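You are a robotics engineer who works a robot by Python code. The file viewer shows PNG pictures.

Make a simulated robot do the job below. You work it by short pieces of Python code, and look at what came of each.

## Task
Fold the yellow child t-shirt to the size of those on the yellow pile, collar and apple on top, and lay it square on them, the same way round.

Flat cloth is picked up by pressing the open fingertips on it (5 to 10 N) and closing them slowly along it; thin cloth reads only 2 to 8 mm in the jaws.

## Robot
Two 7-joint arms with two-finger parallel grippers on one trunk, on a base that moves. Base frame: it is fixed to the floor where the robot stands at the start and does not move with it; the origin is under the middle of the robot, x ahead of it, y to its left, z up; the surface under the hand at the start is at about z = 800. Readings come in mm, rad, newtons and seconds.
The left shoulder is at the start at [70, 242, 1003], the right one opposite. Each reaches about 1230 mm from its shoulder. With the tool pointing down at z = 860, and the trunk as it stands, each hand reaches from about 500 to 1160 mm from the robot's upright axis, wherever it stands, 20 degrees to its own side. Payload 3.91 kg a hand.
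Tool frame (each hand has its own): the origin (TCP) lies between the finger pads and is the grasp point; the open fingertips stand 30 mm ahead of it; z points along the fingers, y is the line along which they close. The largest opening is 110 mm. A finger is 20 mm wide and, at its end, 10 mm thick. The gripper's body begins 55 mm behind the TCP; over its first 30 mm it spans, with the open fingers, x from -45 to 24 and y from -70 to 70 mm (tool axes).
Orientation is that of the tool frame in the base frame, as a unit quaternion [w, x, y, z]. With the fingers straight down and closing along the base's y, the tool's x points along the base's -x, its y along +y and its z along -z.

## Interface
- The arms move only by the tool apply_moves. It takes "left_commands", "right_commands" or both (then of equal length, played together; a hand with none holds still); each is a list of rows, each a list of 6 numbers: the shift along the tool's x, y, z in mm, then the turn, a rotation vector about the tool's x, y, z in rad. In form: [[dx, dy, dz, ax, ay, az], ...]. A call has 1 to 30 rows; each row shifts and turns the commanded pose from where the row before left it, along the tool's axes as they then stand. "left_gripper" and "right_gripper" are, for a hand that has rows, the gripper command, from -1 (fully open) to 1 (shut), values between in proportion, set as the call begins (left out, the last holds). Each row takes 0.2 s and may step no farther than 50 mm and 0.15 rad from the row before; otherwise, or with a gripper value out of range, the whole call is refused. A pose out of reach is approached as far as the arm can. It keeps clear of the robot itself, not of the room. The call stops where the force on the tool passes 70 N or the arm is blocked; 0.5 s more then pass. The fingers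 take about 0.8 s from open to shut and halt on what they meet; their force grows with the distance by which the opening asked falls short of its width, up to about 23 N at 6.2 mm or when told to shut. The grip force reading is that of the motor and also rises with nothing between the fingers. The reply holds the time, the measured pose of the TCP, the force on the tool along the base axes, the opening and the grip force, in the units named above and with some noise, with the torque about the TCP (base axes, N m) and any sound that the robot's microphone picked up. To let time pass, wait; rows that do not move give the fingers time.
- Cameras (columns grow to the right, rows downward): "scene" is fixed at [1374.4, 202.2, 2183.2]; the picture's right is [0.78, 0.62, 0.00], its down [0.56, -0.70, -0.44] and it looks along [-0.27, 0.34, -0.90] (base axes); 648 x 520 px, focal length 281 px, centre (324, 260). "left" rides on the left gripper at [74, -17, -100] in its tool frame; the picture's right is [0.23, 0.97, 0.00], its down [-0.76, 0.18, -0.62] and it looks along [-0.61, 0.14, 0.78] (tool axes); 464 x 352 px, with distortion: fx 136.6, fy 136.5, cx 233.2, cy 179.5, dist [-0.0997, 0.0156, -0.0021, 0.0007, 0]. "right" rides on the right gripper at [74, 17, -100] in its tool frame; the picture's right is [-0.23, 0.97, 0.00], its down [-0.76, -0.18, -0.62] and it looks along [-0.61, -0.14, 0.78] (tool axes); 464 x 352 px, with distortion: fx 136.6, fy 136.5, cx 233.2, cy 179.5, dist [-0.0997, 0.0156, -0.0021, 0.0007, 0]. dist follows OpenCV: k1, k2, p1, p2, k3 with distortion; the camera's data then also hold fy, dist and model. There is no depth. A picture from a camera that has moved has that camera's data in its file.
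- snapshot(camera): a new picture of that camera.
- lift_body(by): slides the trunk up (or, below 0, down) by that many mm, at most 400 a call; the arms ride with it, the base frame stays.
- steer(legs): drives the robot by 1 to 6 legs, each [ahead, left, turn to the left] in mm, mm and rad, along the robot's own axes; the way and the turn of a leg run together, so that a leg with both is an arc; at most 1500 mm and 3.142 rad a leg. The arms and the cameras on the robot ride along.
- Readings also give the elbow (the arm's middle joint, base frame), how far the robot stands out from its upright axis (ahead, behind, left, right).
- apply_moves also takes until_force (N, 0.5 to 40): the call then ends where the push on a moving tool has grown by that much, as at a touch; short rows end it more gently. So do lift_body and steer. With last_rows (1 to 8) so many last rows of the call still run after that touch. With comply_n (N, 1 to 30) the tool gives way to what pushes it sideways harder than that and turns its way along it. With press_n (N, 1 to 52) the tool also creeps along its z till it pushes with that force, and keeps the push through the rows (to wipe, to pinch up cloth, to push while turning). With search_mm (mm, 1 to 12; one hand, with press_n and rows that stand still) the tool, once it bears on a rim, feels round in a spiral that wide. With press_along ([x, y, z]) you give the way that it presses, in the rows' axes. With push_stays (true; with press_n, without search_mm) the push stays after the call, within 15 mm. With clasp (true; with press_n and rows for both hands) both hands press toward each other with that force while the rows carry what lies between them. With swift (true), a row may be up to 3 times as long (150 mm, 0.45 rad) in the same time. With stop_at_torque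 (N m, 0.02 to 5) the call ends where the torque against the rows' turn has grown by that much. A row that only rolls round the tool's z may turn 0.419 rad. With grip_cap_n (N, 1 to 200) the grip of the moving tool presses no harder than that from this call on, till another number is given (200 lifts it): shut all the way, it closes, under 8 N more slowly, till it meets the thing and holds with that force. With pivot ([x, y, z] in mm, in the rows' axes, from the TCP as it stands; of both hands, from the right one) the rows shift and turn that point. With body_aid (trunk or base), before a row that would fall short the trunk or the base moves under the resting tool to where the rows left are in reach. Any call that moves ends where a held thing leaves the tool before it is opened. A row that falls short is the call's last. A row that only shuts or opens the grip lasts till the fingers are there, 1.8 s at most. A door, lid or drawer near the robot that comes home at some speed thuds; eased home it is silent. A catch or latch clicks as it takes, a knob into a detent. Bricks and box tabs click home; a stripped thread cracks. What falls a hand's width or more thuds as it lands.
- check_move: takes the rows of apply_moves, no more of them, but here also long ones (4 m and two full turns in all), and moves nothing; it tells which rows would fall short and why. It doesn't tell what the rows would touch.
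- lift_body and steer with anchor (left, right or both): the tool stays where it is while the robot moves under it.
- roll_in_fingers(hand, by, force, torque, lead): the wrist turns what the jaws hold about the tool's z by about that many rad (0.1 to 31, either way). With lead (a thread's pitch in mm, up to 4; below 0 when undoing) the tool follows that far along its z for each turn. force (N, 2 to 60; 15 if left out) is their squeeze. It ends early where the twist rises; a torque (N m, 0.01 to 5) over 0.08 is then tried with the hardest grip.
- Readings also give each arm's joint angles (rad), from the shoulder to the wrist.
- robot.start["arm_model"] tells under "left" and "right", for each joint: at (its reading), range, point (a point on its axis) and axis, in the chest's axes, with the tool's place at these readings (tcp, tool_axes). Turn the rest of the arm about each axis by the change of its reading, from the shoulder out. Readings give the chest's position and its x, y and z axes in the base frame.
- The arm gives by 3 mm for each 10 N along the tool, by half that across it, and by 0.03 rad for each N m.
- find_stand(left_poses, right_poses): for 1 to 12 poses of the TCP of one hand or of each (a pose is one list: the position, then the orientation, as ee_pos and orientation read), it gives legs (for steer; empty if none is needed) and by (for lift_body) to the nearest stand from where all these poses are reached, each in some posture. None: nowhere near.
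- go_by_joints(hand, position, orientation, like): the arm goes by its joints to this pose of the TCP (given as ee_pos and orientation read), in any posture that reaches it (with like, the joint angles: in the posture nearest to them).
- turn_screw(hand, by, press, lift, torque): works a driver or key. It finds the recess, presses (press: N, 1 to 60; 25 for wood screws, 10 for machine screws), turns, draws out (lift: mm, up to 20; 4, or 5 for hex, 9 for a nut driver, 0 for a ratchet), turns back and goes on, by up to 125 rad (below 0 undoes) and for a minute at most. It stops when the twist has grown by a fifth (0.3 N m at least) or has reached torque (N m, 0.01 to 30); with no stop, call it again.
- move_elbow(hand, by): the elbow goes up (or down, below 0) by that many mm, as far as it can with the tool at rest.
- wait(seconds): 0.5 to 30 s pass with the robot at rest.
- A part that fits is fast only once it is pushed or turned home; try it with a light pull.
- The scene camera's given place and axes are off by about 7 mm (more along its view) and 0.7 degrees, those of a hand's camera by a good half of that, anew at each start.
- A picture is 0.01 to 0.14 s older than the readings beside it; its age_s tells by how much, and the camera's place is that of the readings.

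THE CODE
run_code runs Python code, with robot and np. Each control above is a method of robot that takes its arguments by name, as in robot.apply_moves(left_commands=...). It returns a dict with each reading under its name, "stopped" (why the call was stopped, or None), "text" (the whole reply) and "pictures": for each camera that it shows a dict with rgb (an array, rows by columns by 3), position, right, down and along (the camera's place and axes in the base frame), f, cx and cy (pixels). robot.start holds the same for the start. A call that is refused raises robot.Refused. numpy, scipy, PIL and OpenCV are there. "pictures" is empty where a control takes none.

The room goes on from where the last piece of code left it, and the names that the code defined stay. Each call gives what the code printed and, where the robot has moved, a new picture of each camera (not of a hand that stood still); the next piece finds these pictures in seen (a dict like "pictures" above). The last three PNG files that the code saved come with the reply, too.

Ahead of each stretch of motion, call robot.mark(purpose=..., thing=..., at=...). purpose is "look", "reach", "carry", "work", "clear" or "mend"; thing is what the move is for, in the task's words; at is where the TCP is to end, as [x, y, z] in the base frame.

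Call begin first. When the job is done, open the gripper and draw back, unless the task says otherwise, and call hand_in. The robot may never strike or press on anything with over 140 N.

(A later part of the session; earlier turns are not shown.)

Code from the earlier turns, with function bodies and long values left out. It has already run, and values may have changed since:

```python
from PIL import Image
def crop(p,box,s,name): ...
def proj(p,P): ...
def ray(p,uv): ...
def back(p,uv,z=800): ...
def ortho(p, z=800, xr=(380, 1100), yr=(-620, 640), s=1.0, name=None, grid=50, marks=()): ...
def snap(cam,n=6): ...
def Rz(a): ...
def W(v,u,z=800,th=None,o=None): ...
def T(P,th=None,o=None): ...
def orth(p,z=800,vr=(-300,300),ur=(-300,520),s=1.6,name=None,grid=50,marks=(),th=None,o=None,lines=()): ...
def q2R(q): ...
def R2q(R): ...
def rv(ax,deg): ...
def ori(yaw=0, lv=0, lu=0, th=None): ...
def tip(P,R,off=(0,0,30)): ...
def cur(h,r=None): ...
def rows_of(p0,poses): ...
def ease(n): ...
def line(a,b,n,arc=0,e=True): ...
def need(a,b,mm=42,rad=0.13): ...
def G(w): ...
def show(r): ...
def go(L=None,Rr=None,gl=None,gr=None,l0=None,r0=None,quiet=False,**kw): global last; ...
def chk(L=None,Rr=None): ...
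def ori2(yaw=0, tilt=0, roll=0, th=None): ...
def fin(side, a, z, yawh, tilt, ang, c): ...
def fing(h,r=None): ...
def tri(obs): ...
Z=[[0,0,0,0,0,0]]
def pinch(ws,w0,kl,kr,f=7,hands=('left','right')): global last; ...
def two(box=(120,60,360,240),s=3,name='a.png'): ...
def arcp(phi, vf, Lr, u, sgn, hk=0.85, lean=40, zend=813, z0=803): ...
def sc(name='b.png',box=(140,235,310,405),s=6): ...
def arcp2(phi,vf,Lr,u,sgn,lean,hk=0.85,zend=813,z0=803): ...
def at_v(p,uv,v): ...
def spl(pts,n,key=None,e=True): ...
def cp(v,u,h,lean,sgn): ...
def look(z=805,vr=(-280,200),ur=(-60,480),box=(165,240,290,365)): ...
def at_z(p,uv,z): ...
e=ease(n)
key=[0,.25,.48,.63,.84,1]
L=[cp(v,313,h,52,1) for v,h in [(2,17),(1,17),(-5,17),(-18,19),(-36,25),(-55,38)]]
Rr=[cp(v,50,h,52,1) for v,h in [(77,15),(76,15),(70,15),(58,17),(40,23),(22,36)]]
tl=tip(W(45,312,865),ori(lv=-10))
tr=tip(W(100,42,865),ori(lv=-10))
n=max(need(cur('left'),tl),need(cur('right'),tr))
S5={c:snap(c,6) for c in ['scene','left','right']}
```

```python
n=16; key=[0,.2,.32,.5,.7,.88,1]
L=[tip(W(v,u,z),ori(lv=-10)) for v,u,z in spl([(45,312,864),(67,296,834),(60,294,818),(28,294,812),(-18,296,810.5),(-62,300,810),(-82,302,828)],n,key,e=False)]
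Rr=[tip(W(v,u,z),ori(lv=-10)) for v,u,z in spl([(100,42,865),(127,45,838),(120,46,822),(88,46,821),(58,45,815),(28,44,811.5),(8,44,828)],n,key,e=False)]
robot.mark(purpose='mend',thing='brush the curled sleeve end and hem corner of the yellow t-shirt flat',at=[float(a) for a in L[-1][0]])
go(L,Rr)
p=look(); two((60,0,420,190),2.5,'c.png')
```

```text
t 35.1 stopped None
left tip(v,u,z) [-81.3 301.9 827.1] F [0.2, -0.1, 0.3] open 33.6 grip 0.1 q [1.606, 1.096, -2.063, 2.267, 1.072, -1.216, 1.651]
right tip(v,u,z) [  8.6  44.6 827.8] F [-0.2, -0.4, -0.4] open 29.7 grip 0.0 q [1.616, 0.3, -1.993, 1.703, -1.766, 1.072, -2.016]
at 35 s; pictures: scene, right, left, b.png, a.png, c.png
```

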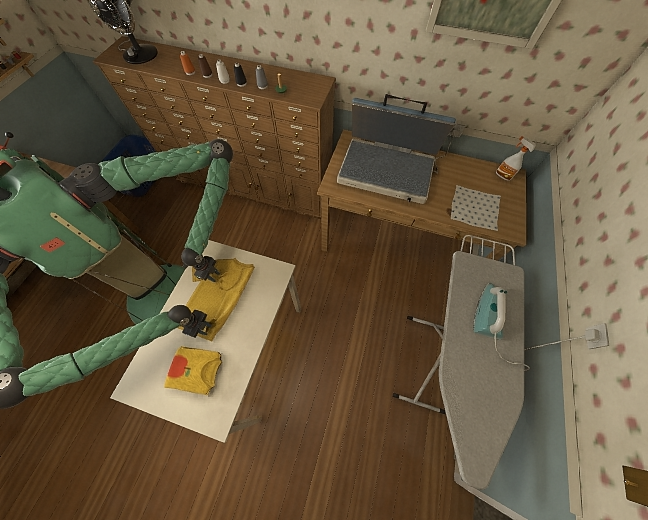

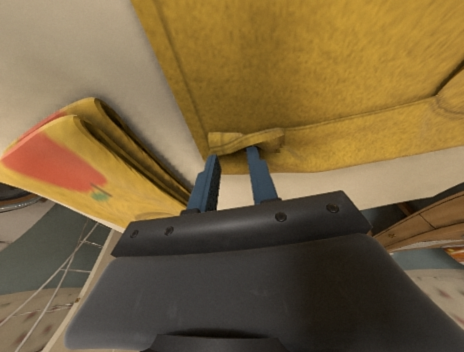

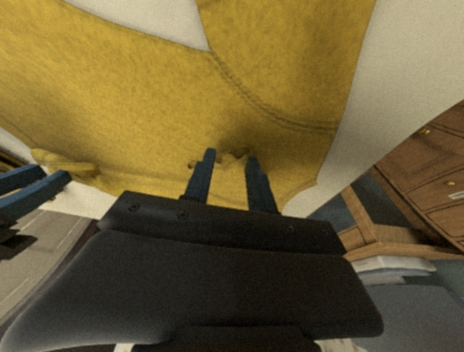

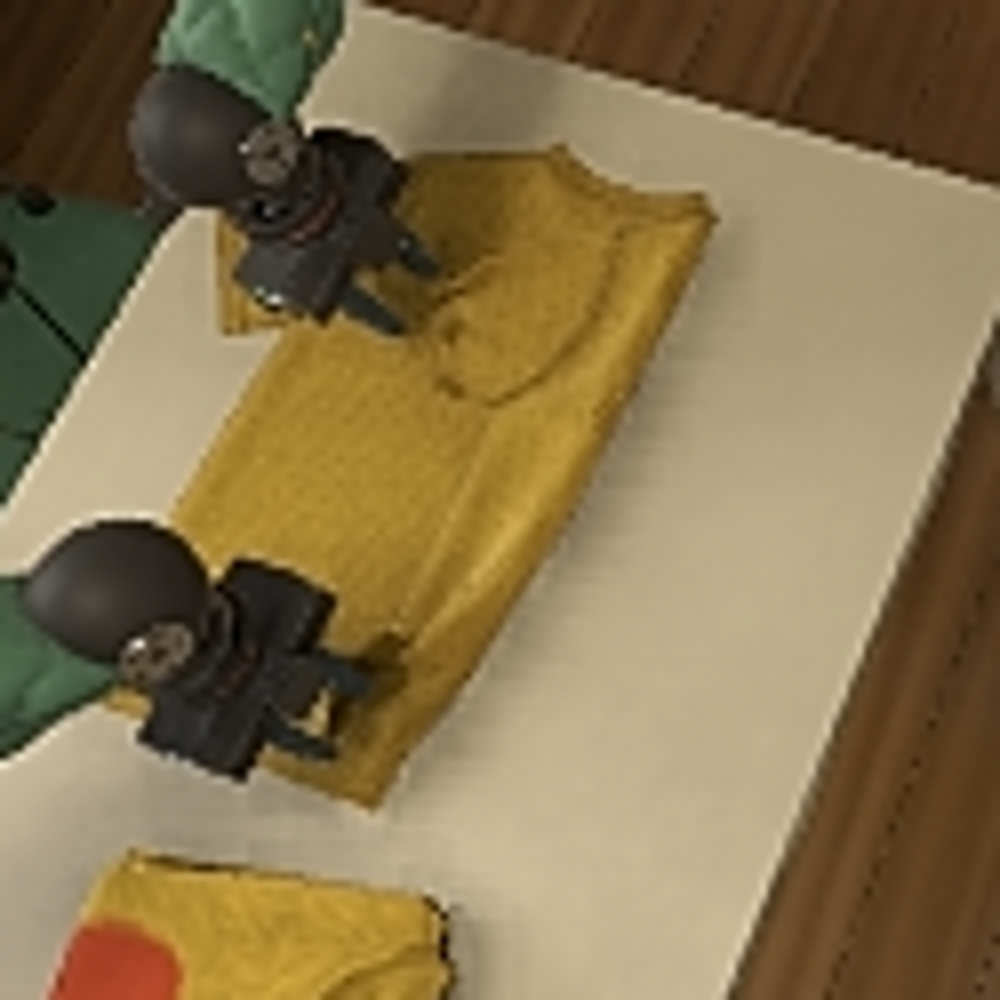

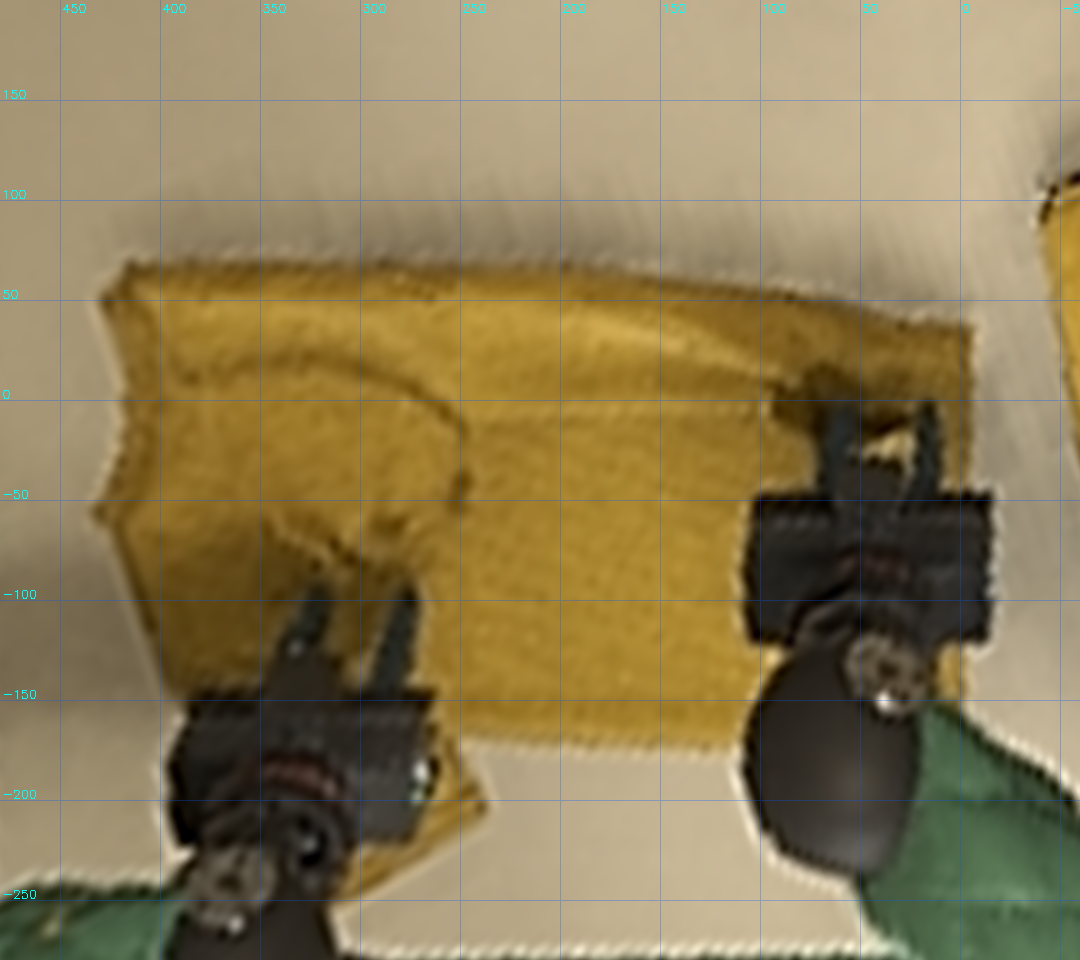

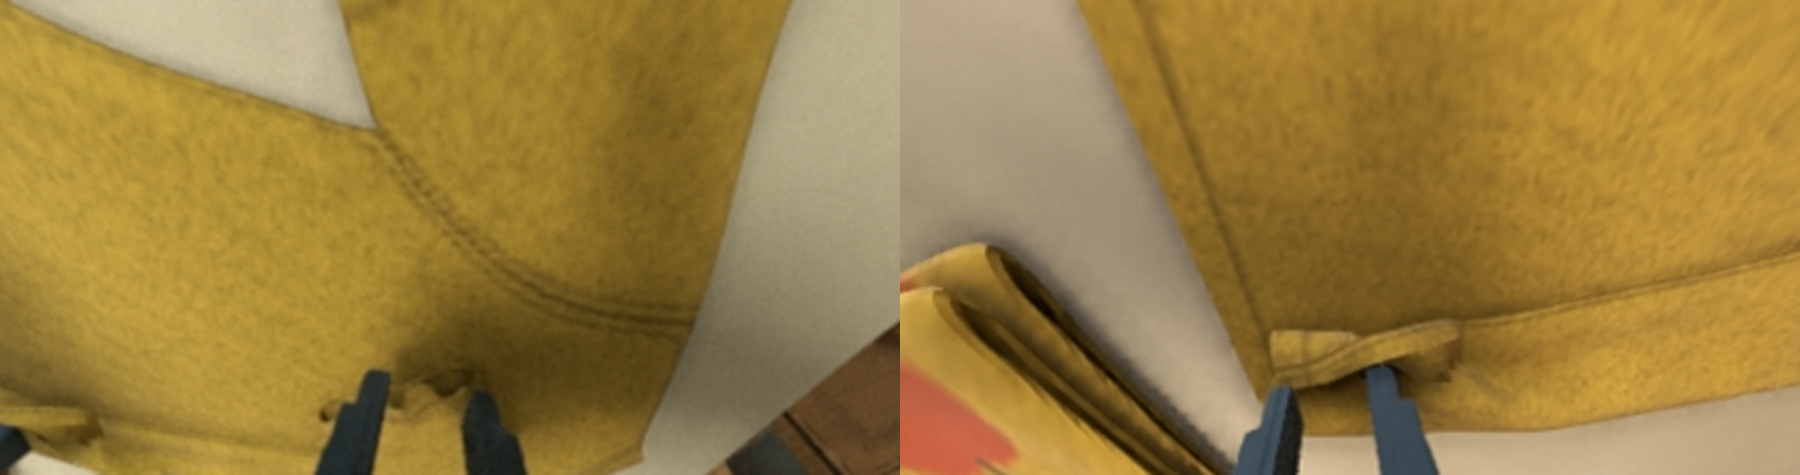

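```python
S6={c:snap(c,10) for c in ['scene','left','right']}
crop(S6['right'],(170,100,330,200),9,'a.png');crop(S6['left'],(150,110,310,210),9,'b.png');crop(S6['left'],(0,120,140,220),9,'c.png')
```

```text
at 35 s; pictures: a.png, b.png, c.png
```

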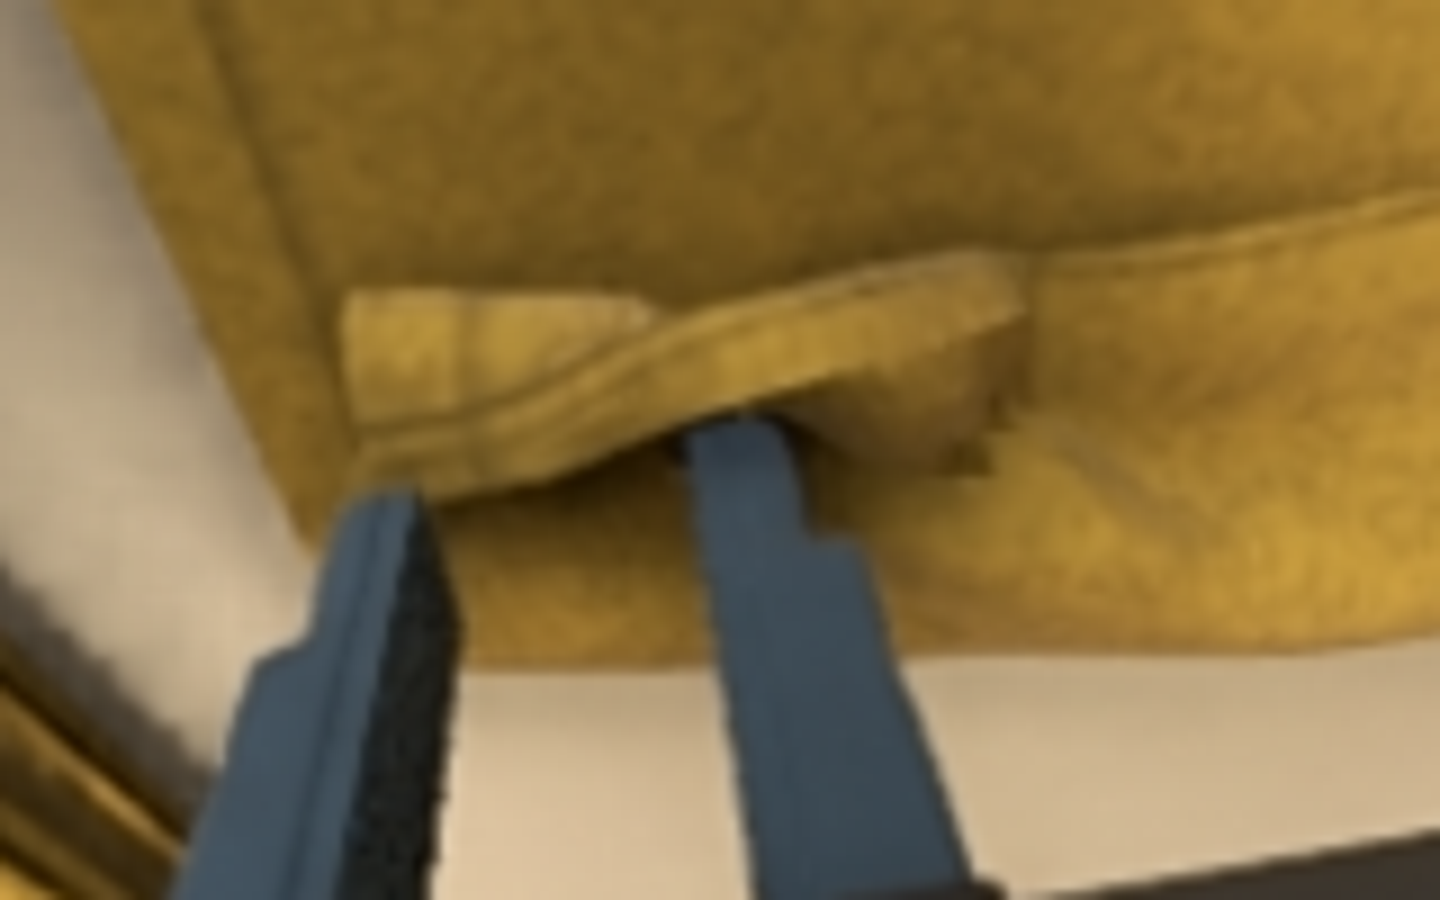

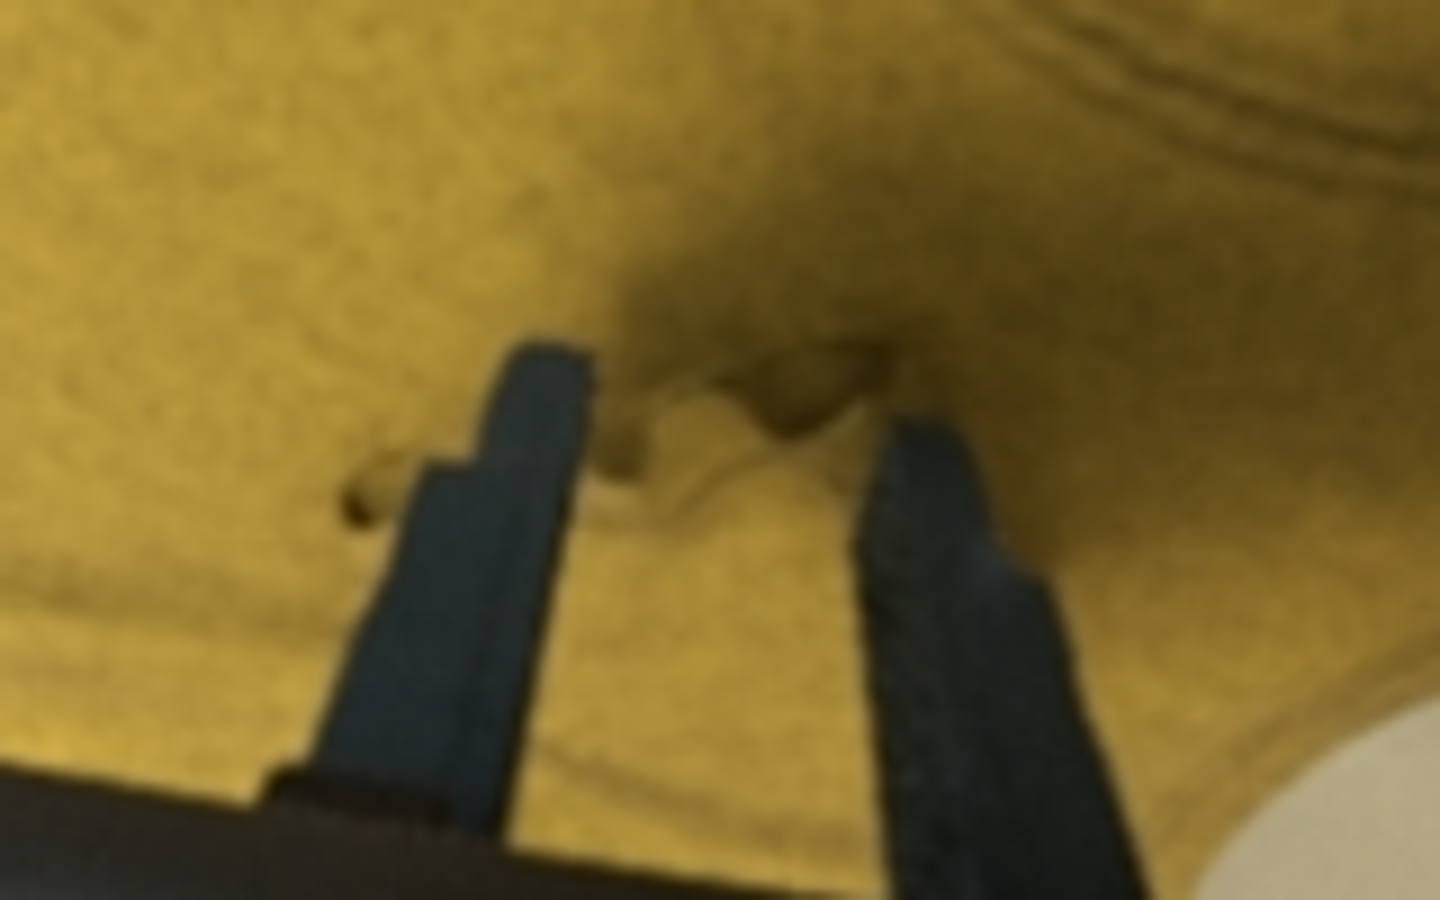

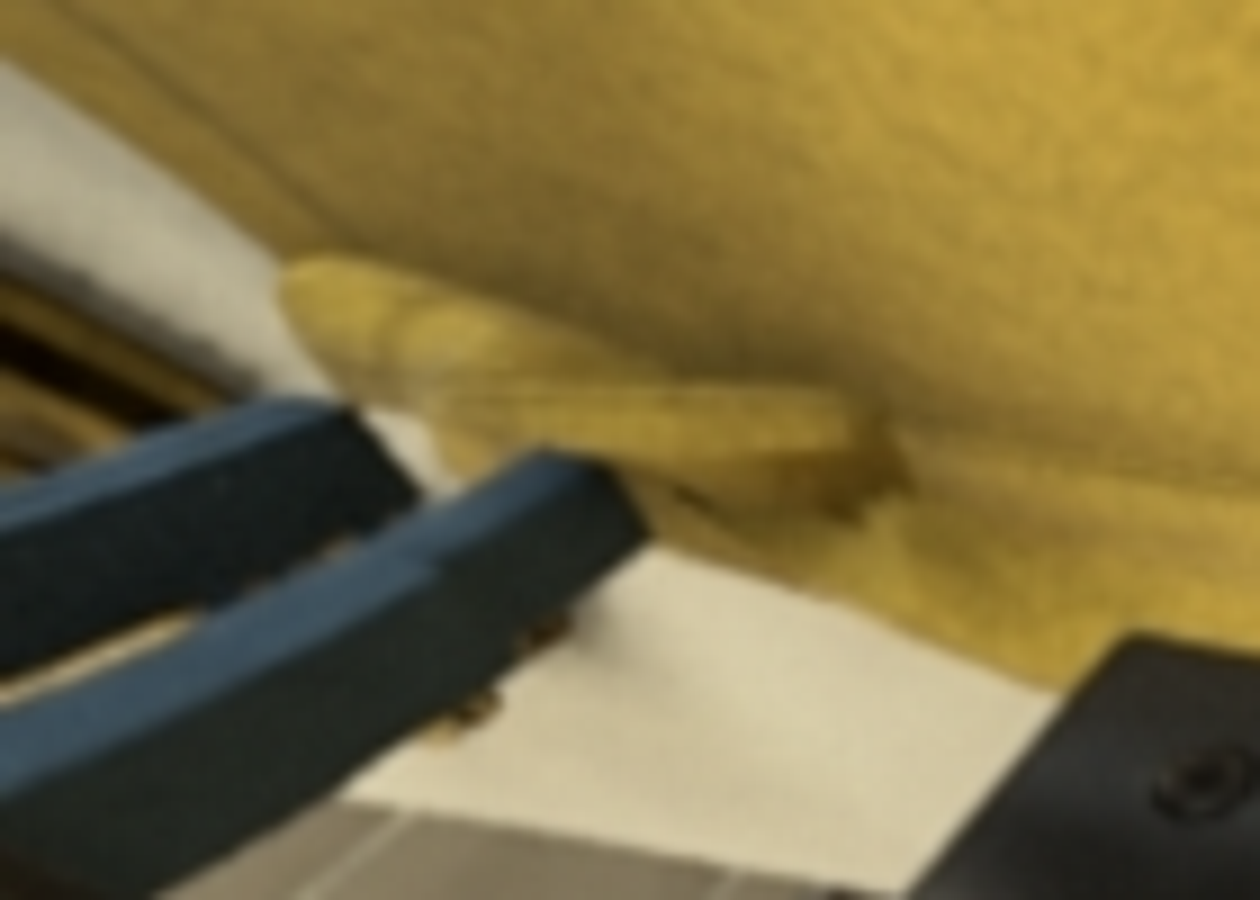

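```python
def trip(obs):
    A=np.zeros((3,3));b=np.zeros(3);Ls=[]
    for p,uv in obs:
        o=np.array(p['position']);d=ray(p,uv);M=np.eye(3)-np.outer(d,d);A+=M;b+=M@o;Ls.append((M,o))
    X=np.linalg.solve(A,b); return T(X).round(1),[round(float(np.linalg.norm(M@(X-o))),1) for M,o in Ls]
rr=lambda x,y:(x/9+170-.5,y/9+100-.5); ll=lambda x,y:(x/9-.5,y/9+120-.5)
for a,b in [((370,445),(415,400)),((345,295),(295,262)),((990,255),(835,388)),((1025,310),(845,450)),((985,470),(855,520)),((470,480),(480,470)),((645,305),(600,340))]:
    print(a,trip([(S6['right'],rr(*a)),(S6['left'],ll(*b))]))
orth(S6['left'],z=806,vr=(-220,90),ur=(150,460),s=3.2,name='a.png',grid=25)
orth(S6['right'],z=806,vr=(-120,110),ur=(-30,350),s=3.2,name='b.png',grid=25)
orth(S6['scene'],z=806,vr=(-120,110),ur=(-30,450),s=3,name='c.png',grid=0)
```

```text
(370, 445) (array([-1.000e-01,  2.440e+01,  8.202e+02]), [4.7, 4.7])
(345, 295) (array([-23. ,  27. , 818.1]), [0.8, 0.8])
(990, 255) (array([ -8. ,  99. , 811.8]), [0.4, 0.4])
(1025, 310) (array([ -2.3, 102. , 818.4]), [1.0, 1.0])
(985, 470) (array([ 16.2,  96.2, 821.2]), [0.3, 0.3])
(470, 480) (array([  5. ,  36.6, 826.7]), [6.1, 6.1])
(645, 305) (array([-10.5,  58.9, 812.4]), [0.4, 0.4])
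at 35 s; pictures: a.png, b.png, c.png
```

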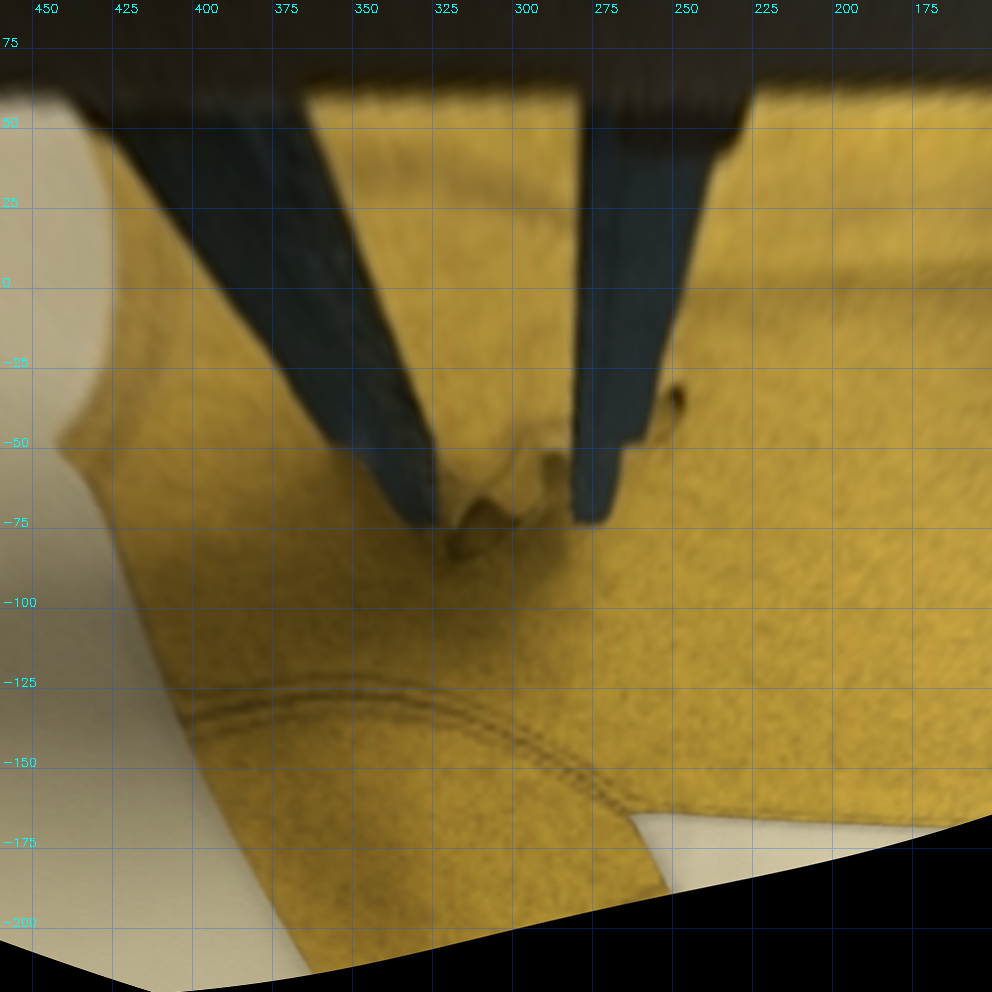

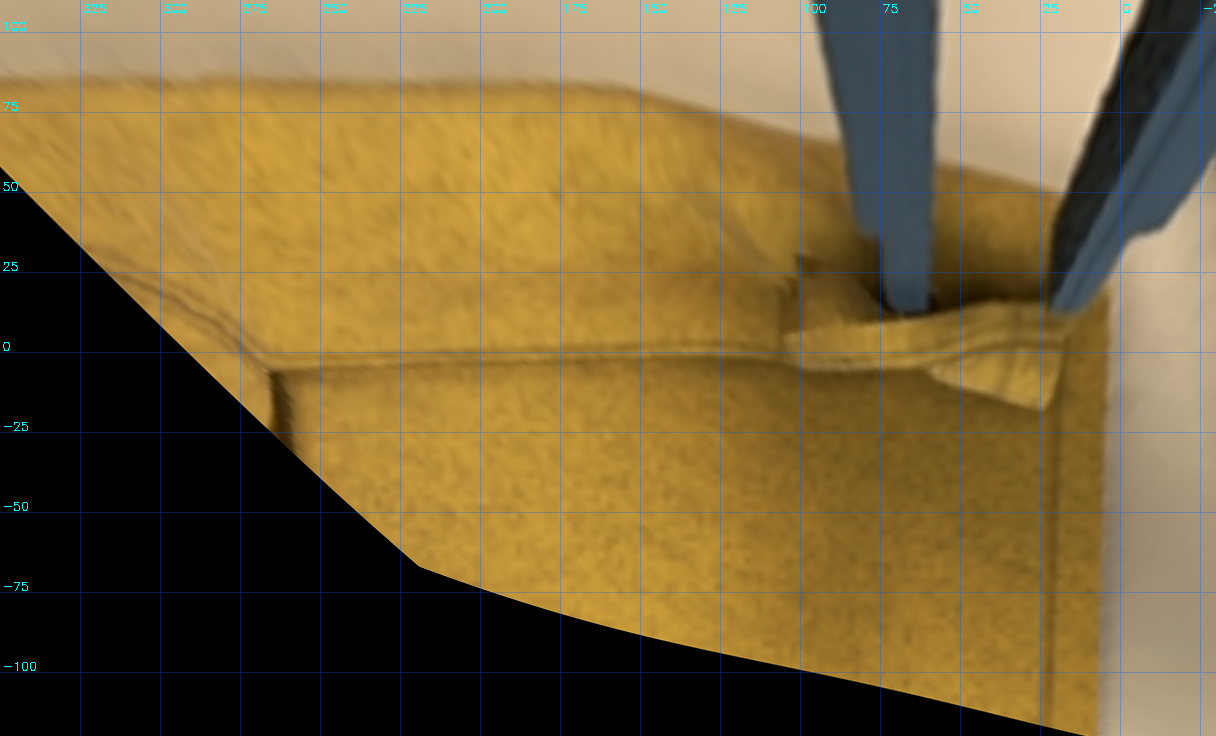

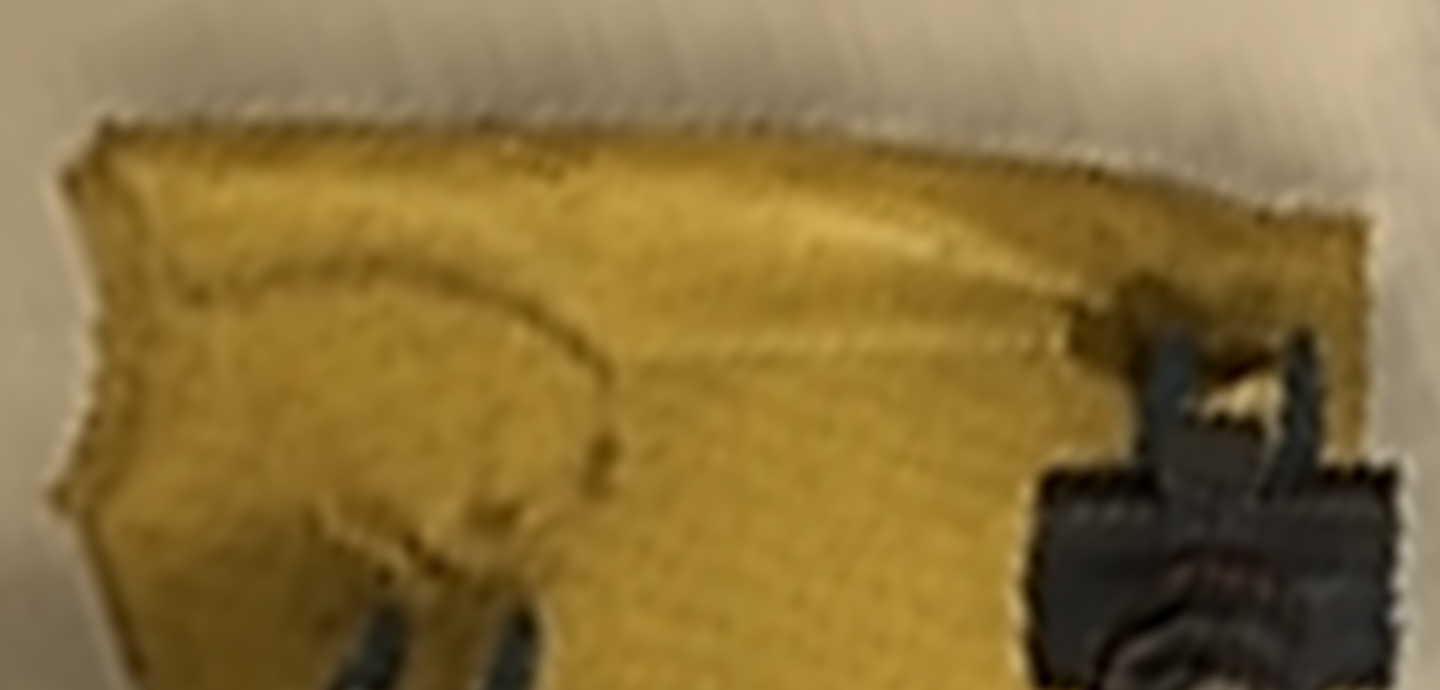

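```python
tl=tip(W(-64,306,848),ori()); tr=tip(W(-4,48,862),ori(-90))
mid=tip(W(13,45,850),ori(-12,lv=-8))
Rr=line(cur('right'),mid,3,e=False)+line(mid,tr,12)
L=line(cur('left'),tl,6)+[tl]*9
robot.mark(purpose='mend',thing='regrip the far flap of the yellow t-shirt at cuff and hem corner',at=[float(a) for a in tr[0]])
chk(L,Rr); go(L,Rr,gr=40)
S7={c:snap(c,8) for c in ['scene','left','right']}
crop(S7['right'],(120,40,340,200),6,'a.png');crop(S7['left'],(0,60,330,200),5,'b.png')
orth(S7['right'],z=815,vr=(-90,100),ur=(-30,170),s=5,name='c.png',grid=25)
```

```text
every row is in reach
t 38.6 stopped None
left tip(v,u,z) [-63.6 305.2 847.9] F [0.0, -0.3, 0.0] open 33.6 grip 0.1 q [1.66, 1.094, -2.044, 2.175, 1.365, -1.225, 1.456]
right tip(v,u,z) [ -4.1  47.7 862.4] F [-0.4, 0.0, 0.0] open 39.7 grip 0.1 q [1.606, 0.298, -1.902, 1.66, -1.578, 1.243, -0.559]
at 39 s; pictures: scene, right, left, a.png, b.png, c.png
```

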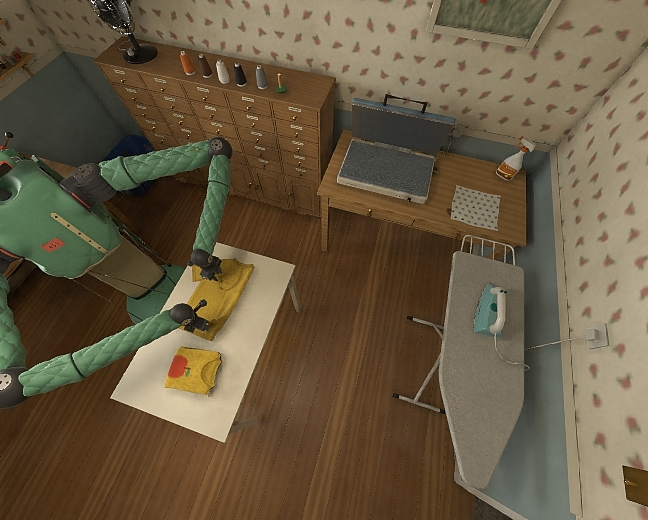

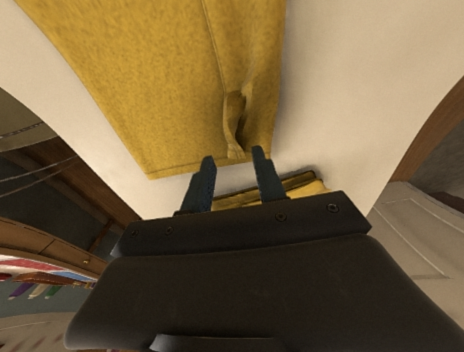

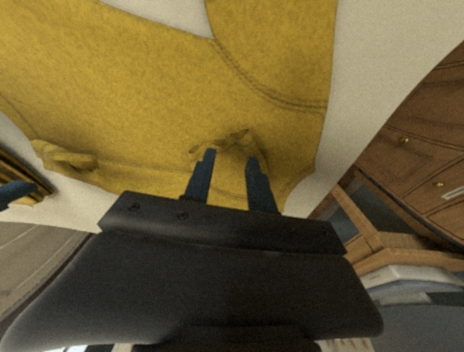

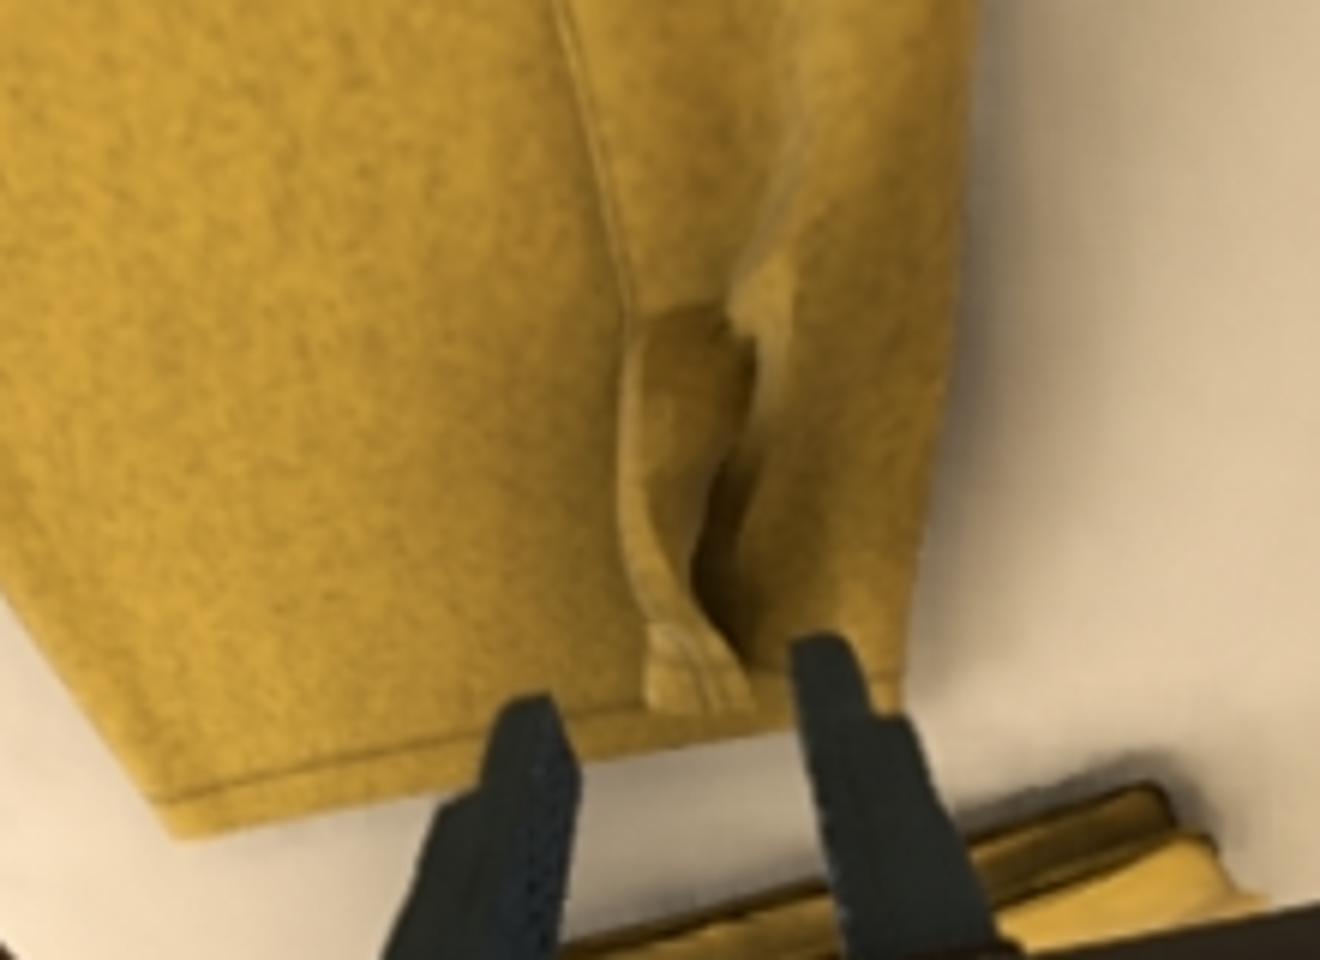

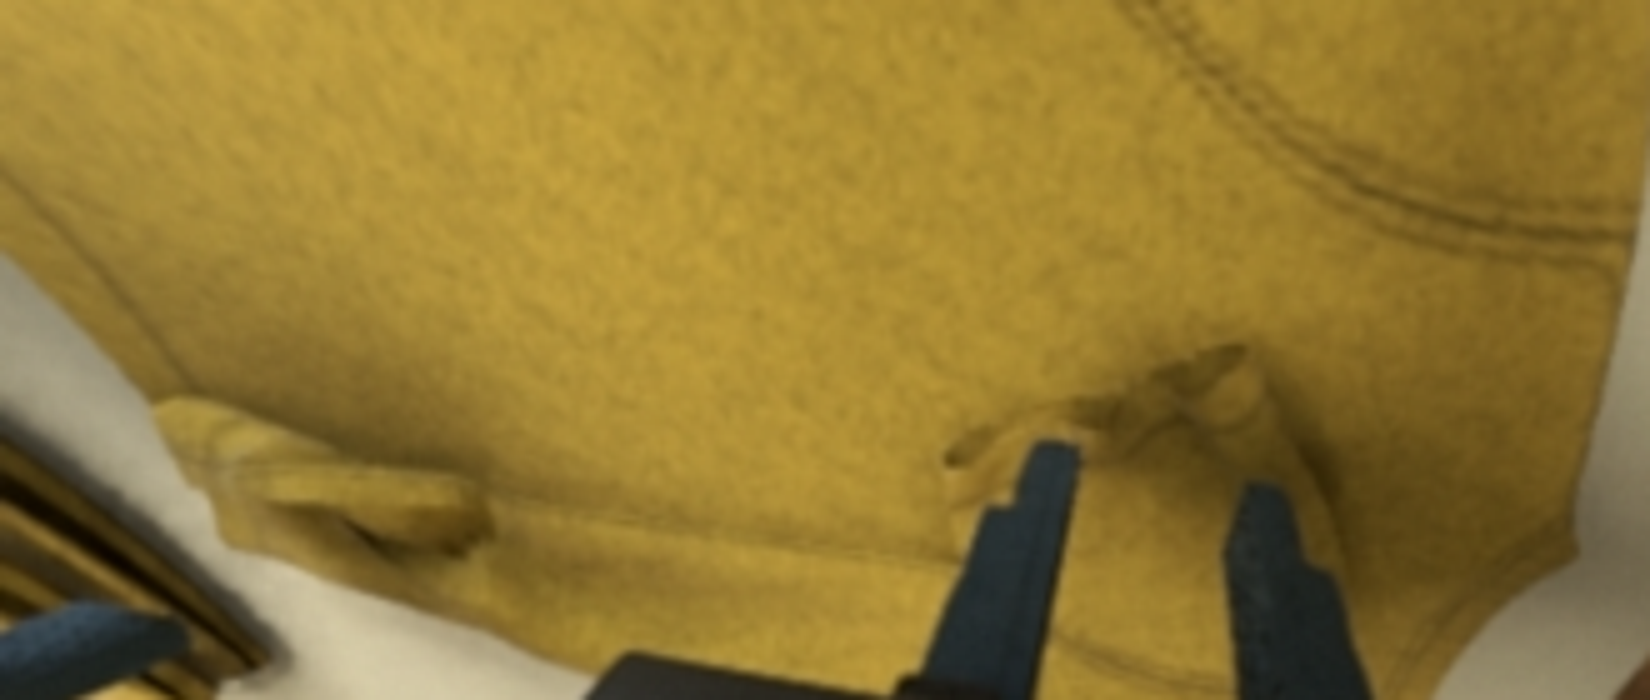

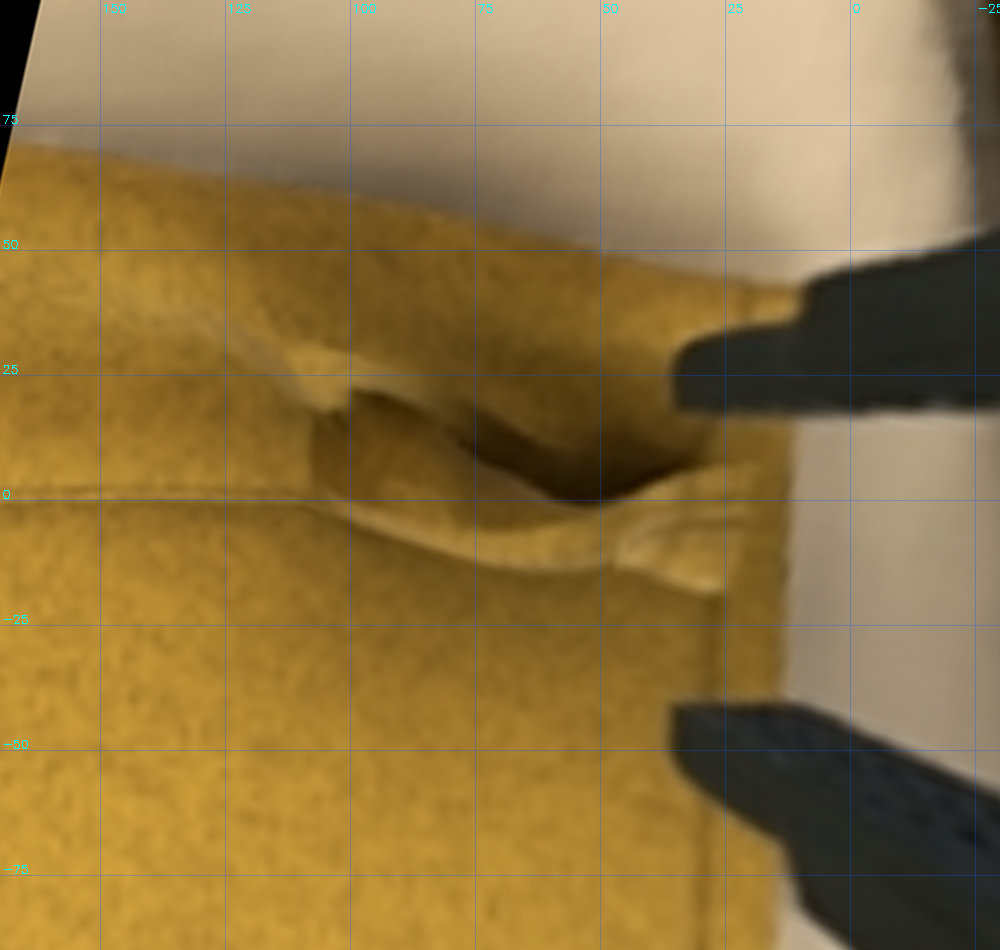

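```python
a=orth(S7['left'],z=808,vr=(-120,10),ur=(230,380),s=5,grid=25); b=orth(S6['left'],z=808,vr=(-120,10),ur=(230,380),s=5,grid=25)
Image.fromarray(np.hstack([a,b])).save('a.png')
im=S7['left']['rgb'][110:185,175:285].astype(float); g=im.mean(2); g=(g-g.min())/(np.percentile(g,99)-g.min())
Image.fromarray((np.clip(g,0,1)*255).astype(np.uint8)).resize((1320,900),Image.BICUBIC).save('b.png')
print(T(S7['left']['position']),T(S6['left']['position']))
```

```text
[-137.32108755  289.09828591  978.9       ] [-176.72988766  285.37720092  942.6       ]
at 39 s; pictures: a.png, b.png
```

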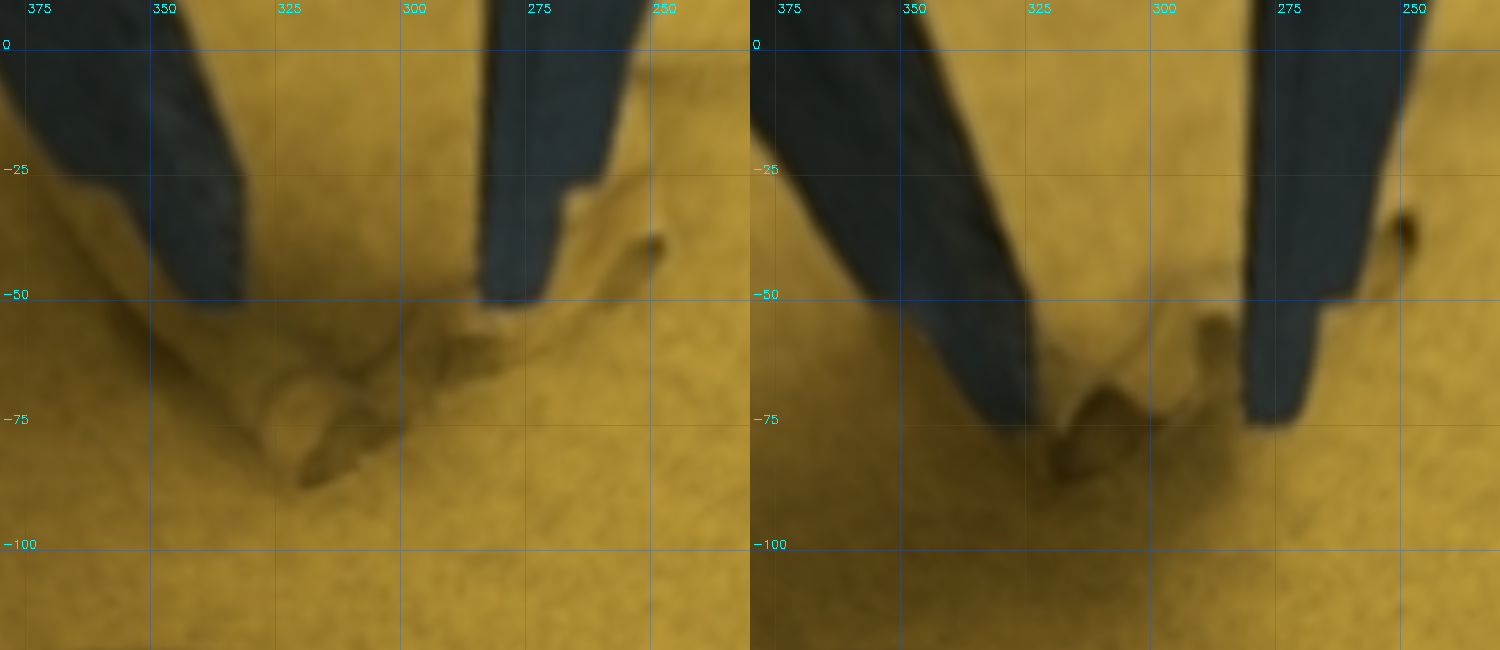

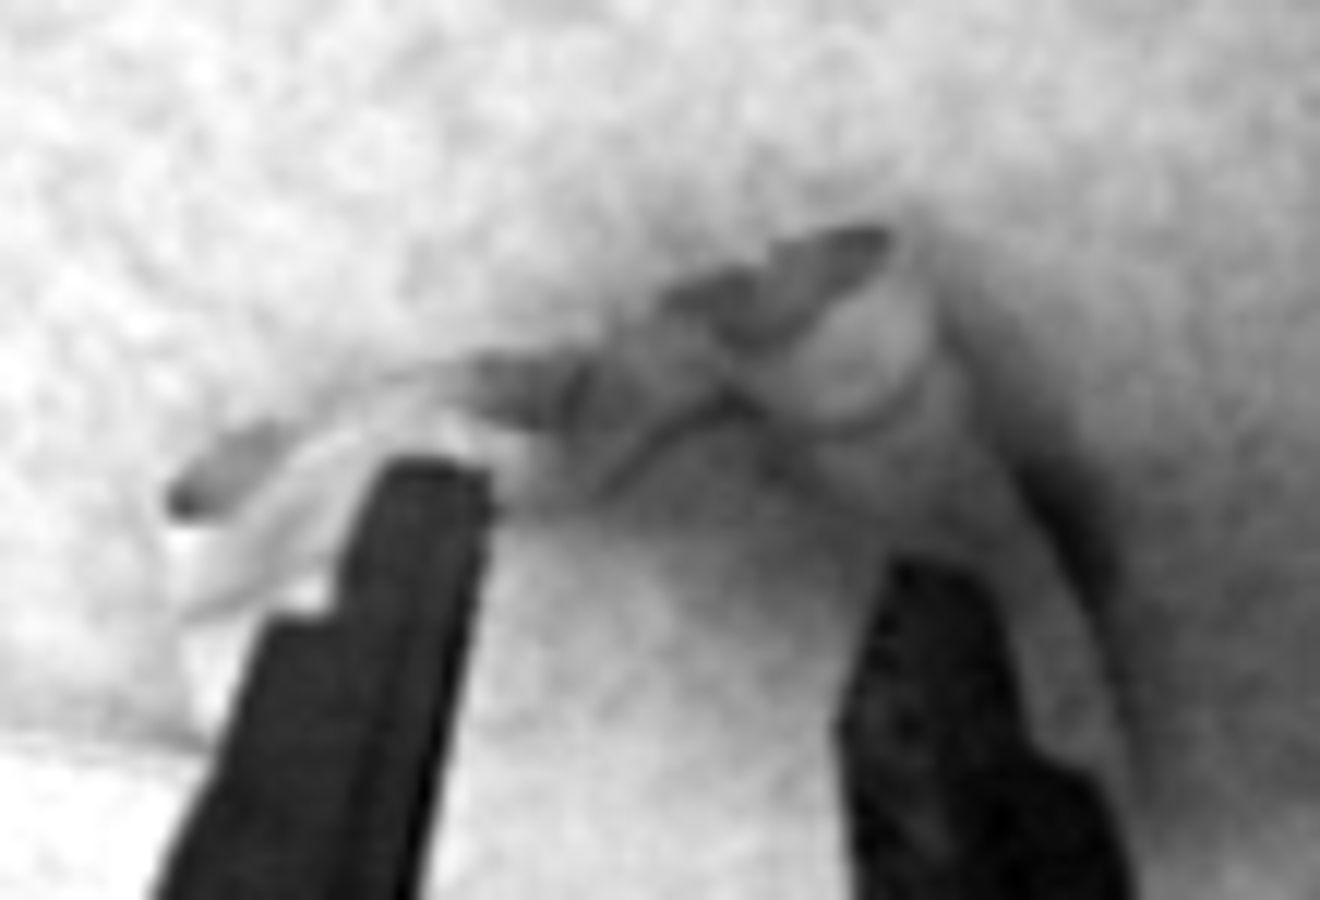

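```python
tl=tip(W(-67,314,806.5),ori()); tr=tip(W(-6,52,814.5),ori(-90))
robot.mark(purpose='mend',thing='regrip the far flap of the yellow t-shirt at cuff and hem corner',at=[float(a) for a in tl[0]])
go(line(cur('left'),tl,5),line(cur('right'),tr,5),gl=36,gr=32)
last=robot.apply_moves(left_commands=Z*2,right_commands=Z*2,left_gripper=G(18),right_gripper=G(18))
last=robot.apply_moves(left_commands=Z*4,right_commands=Z*4,left_gripper=1,right_gripper=1); show(last)
two((150,80,330,220),5,'a.png')
```

```text
t 40.1 stopped None
left tip(v,u,z) [-67.5 314.4 806.7] F [0.2, 0.0, 0.6] open 35.6 grip 0.1 q [1.618, 1.091, -2.082, 2.155, 1.309, -1.169, 1.468]
right tip(v,u,z) [ -6.3  52.1 814. ] F [0.1, -0.5, -0.2] open 31.7 grip 0.1 q [1.564, 0.276, -1.943, 1.63, -1.609, 1.197, -0.562]
t 43.1 stopped None
left tip(v,u,z) [-67.3 314.3 806.8] F [0.4, -0.3, 0.6] open 3.5 grip 22.7 q [1.618, 1.093, -2.08, 2.155, 1.306, -1.169, 1.468]
right tip(v,u,z) [ -6.4  52.3 814.2] F [-0.3, -0.2, -0.2] open 2.6 grip 16.3 q [1.566, 0.274, -1.943, 1.628, -1.606, 1.201, -0.564]
at 43 s; pictures: scene, right, left, a.png
```

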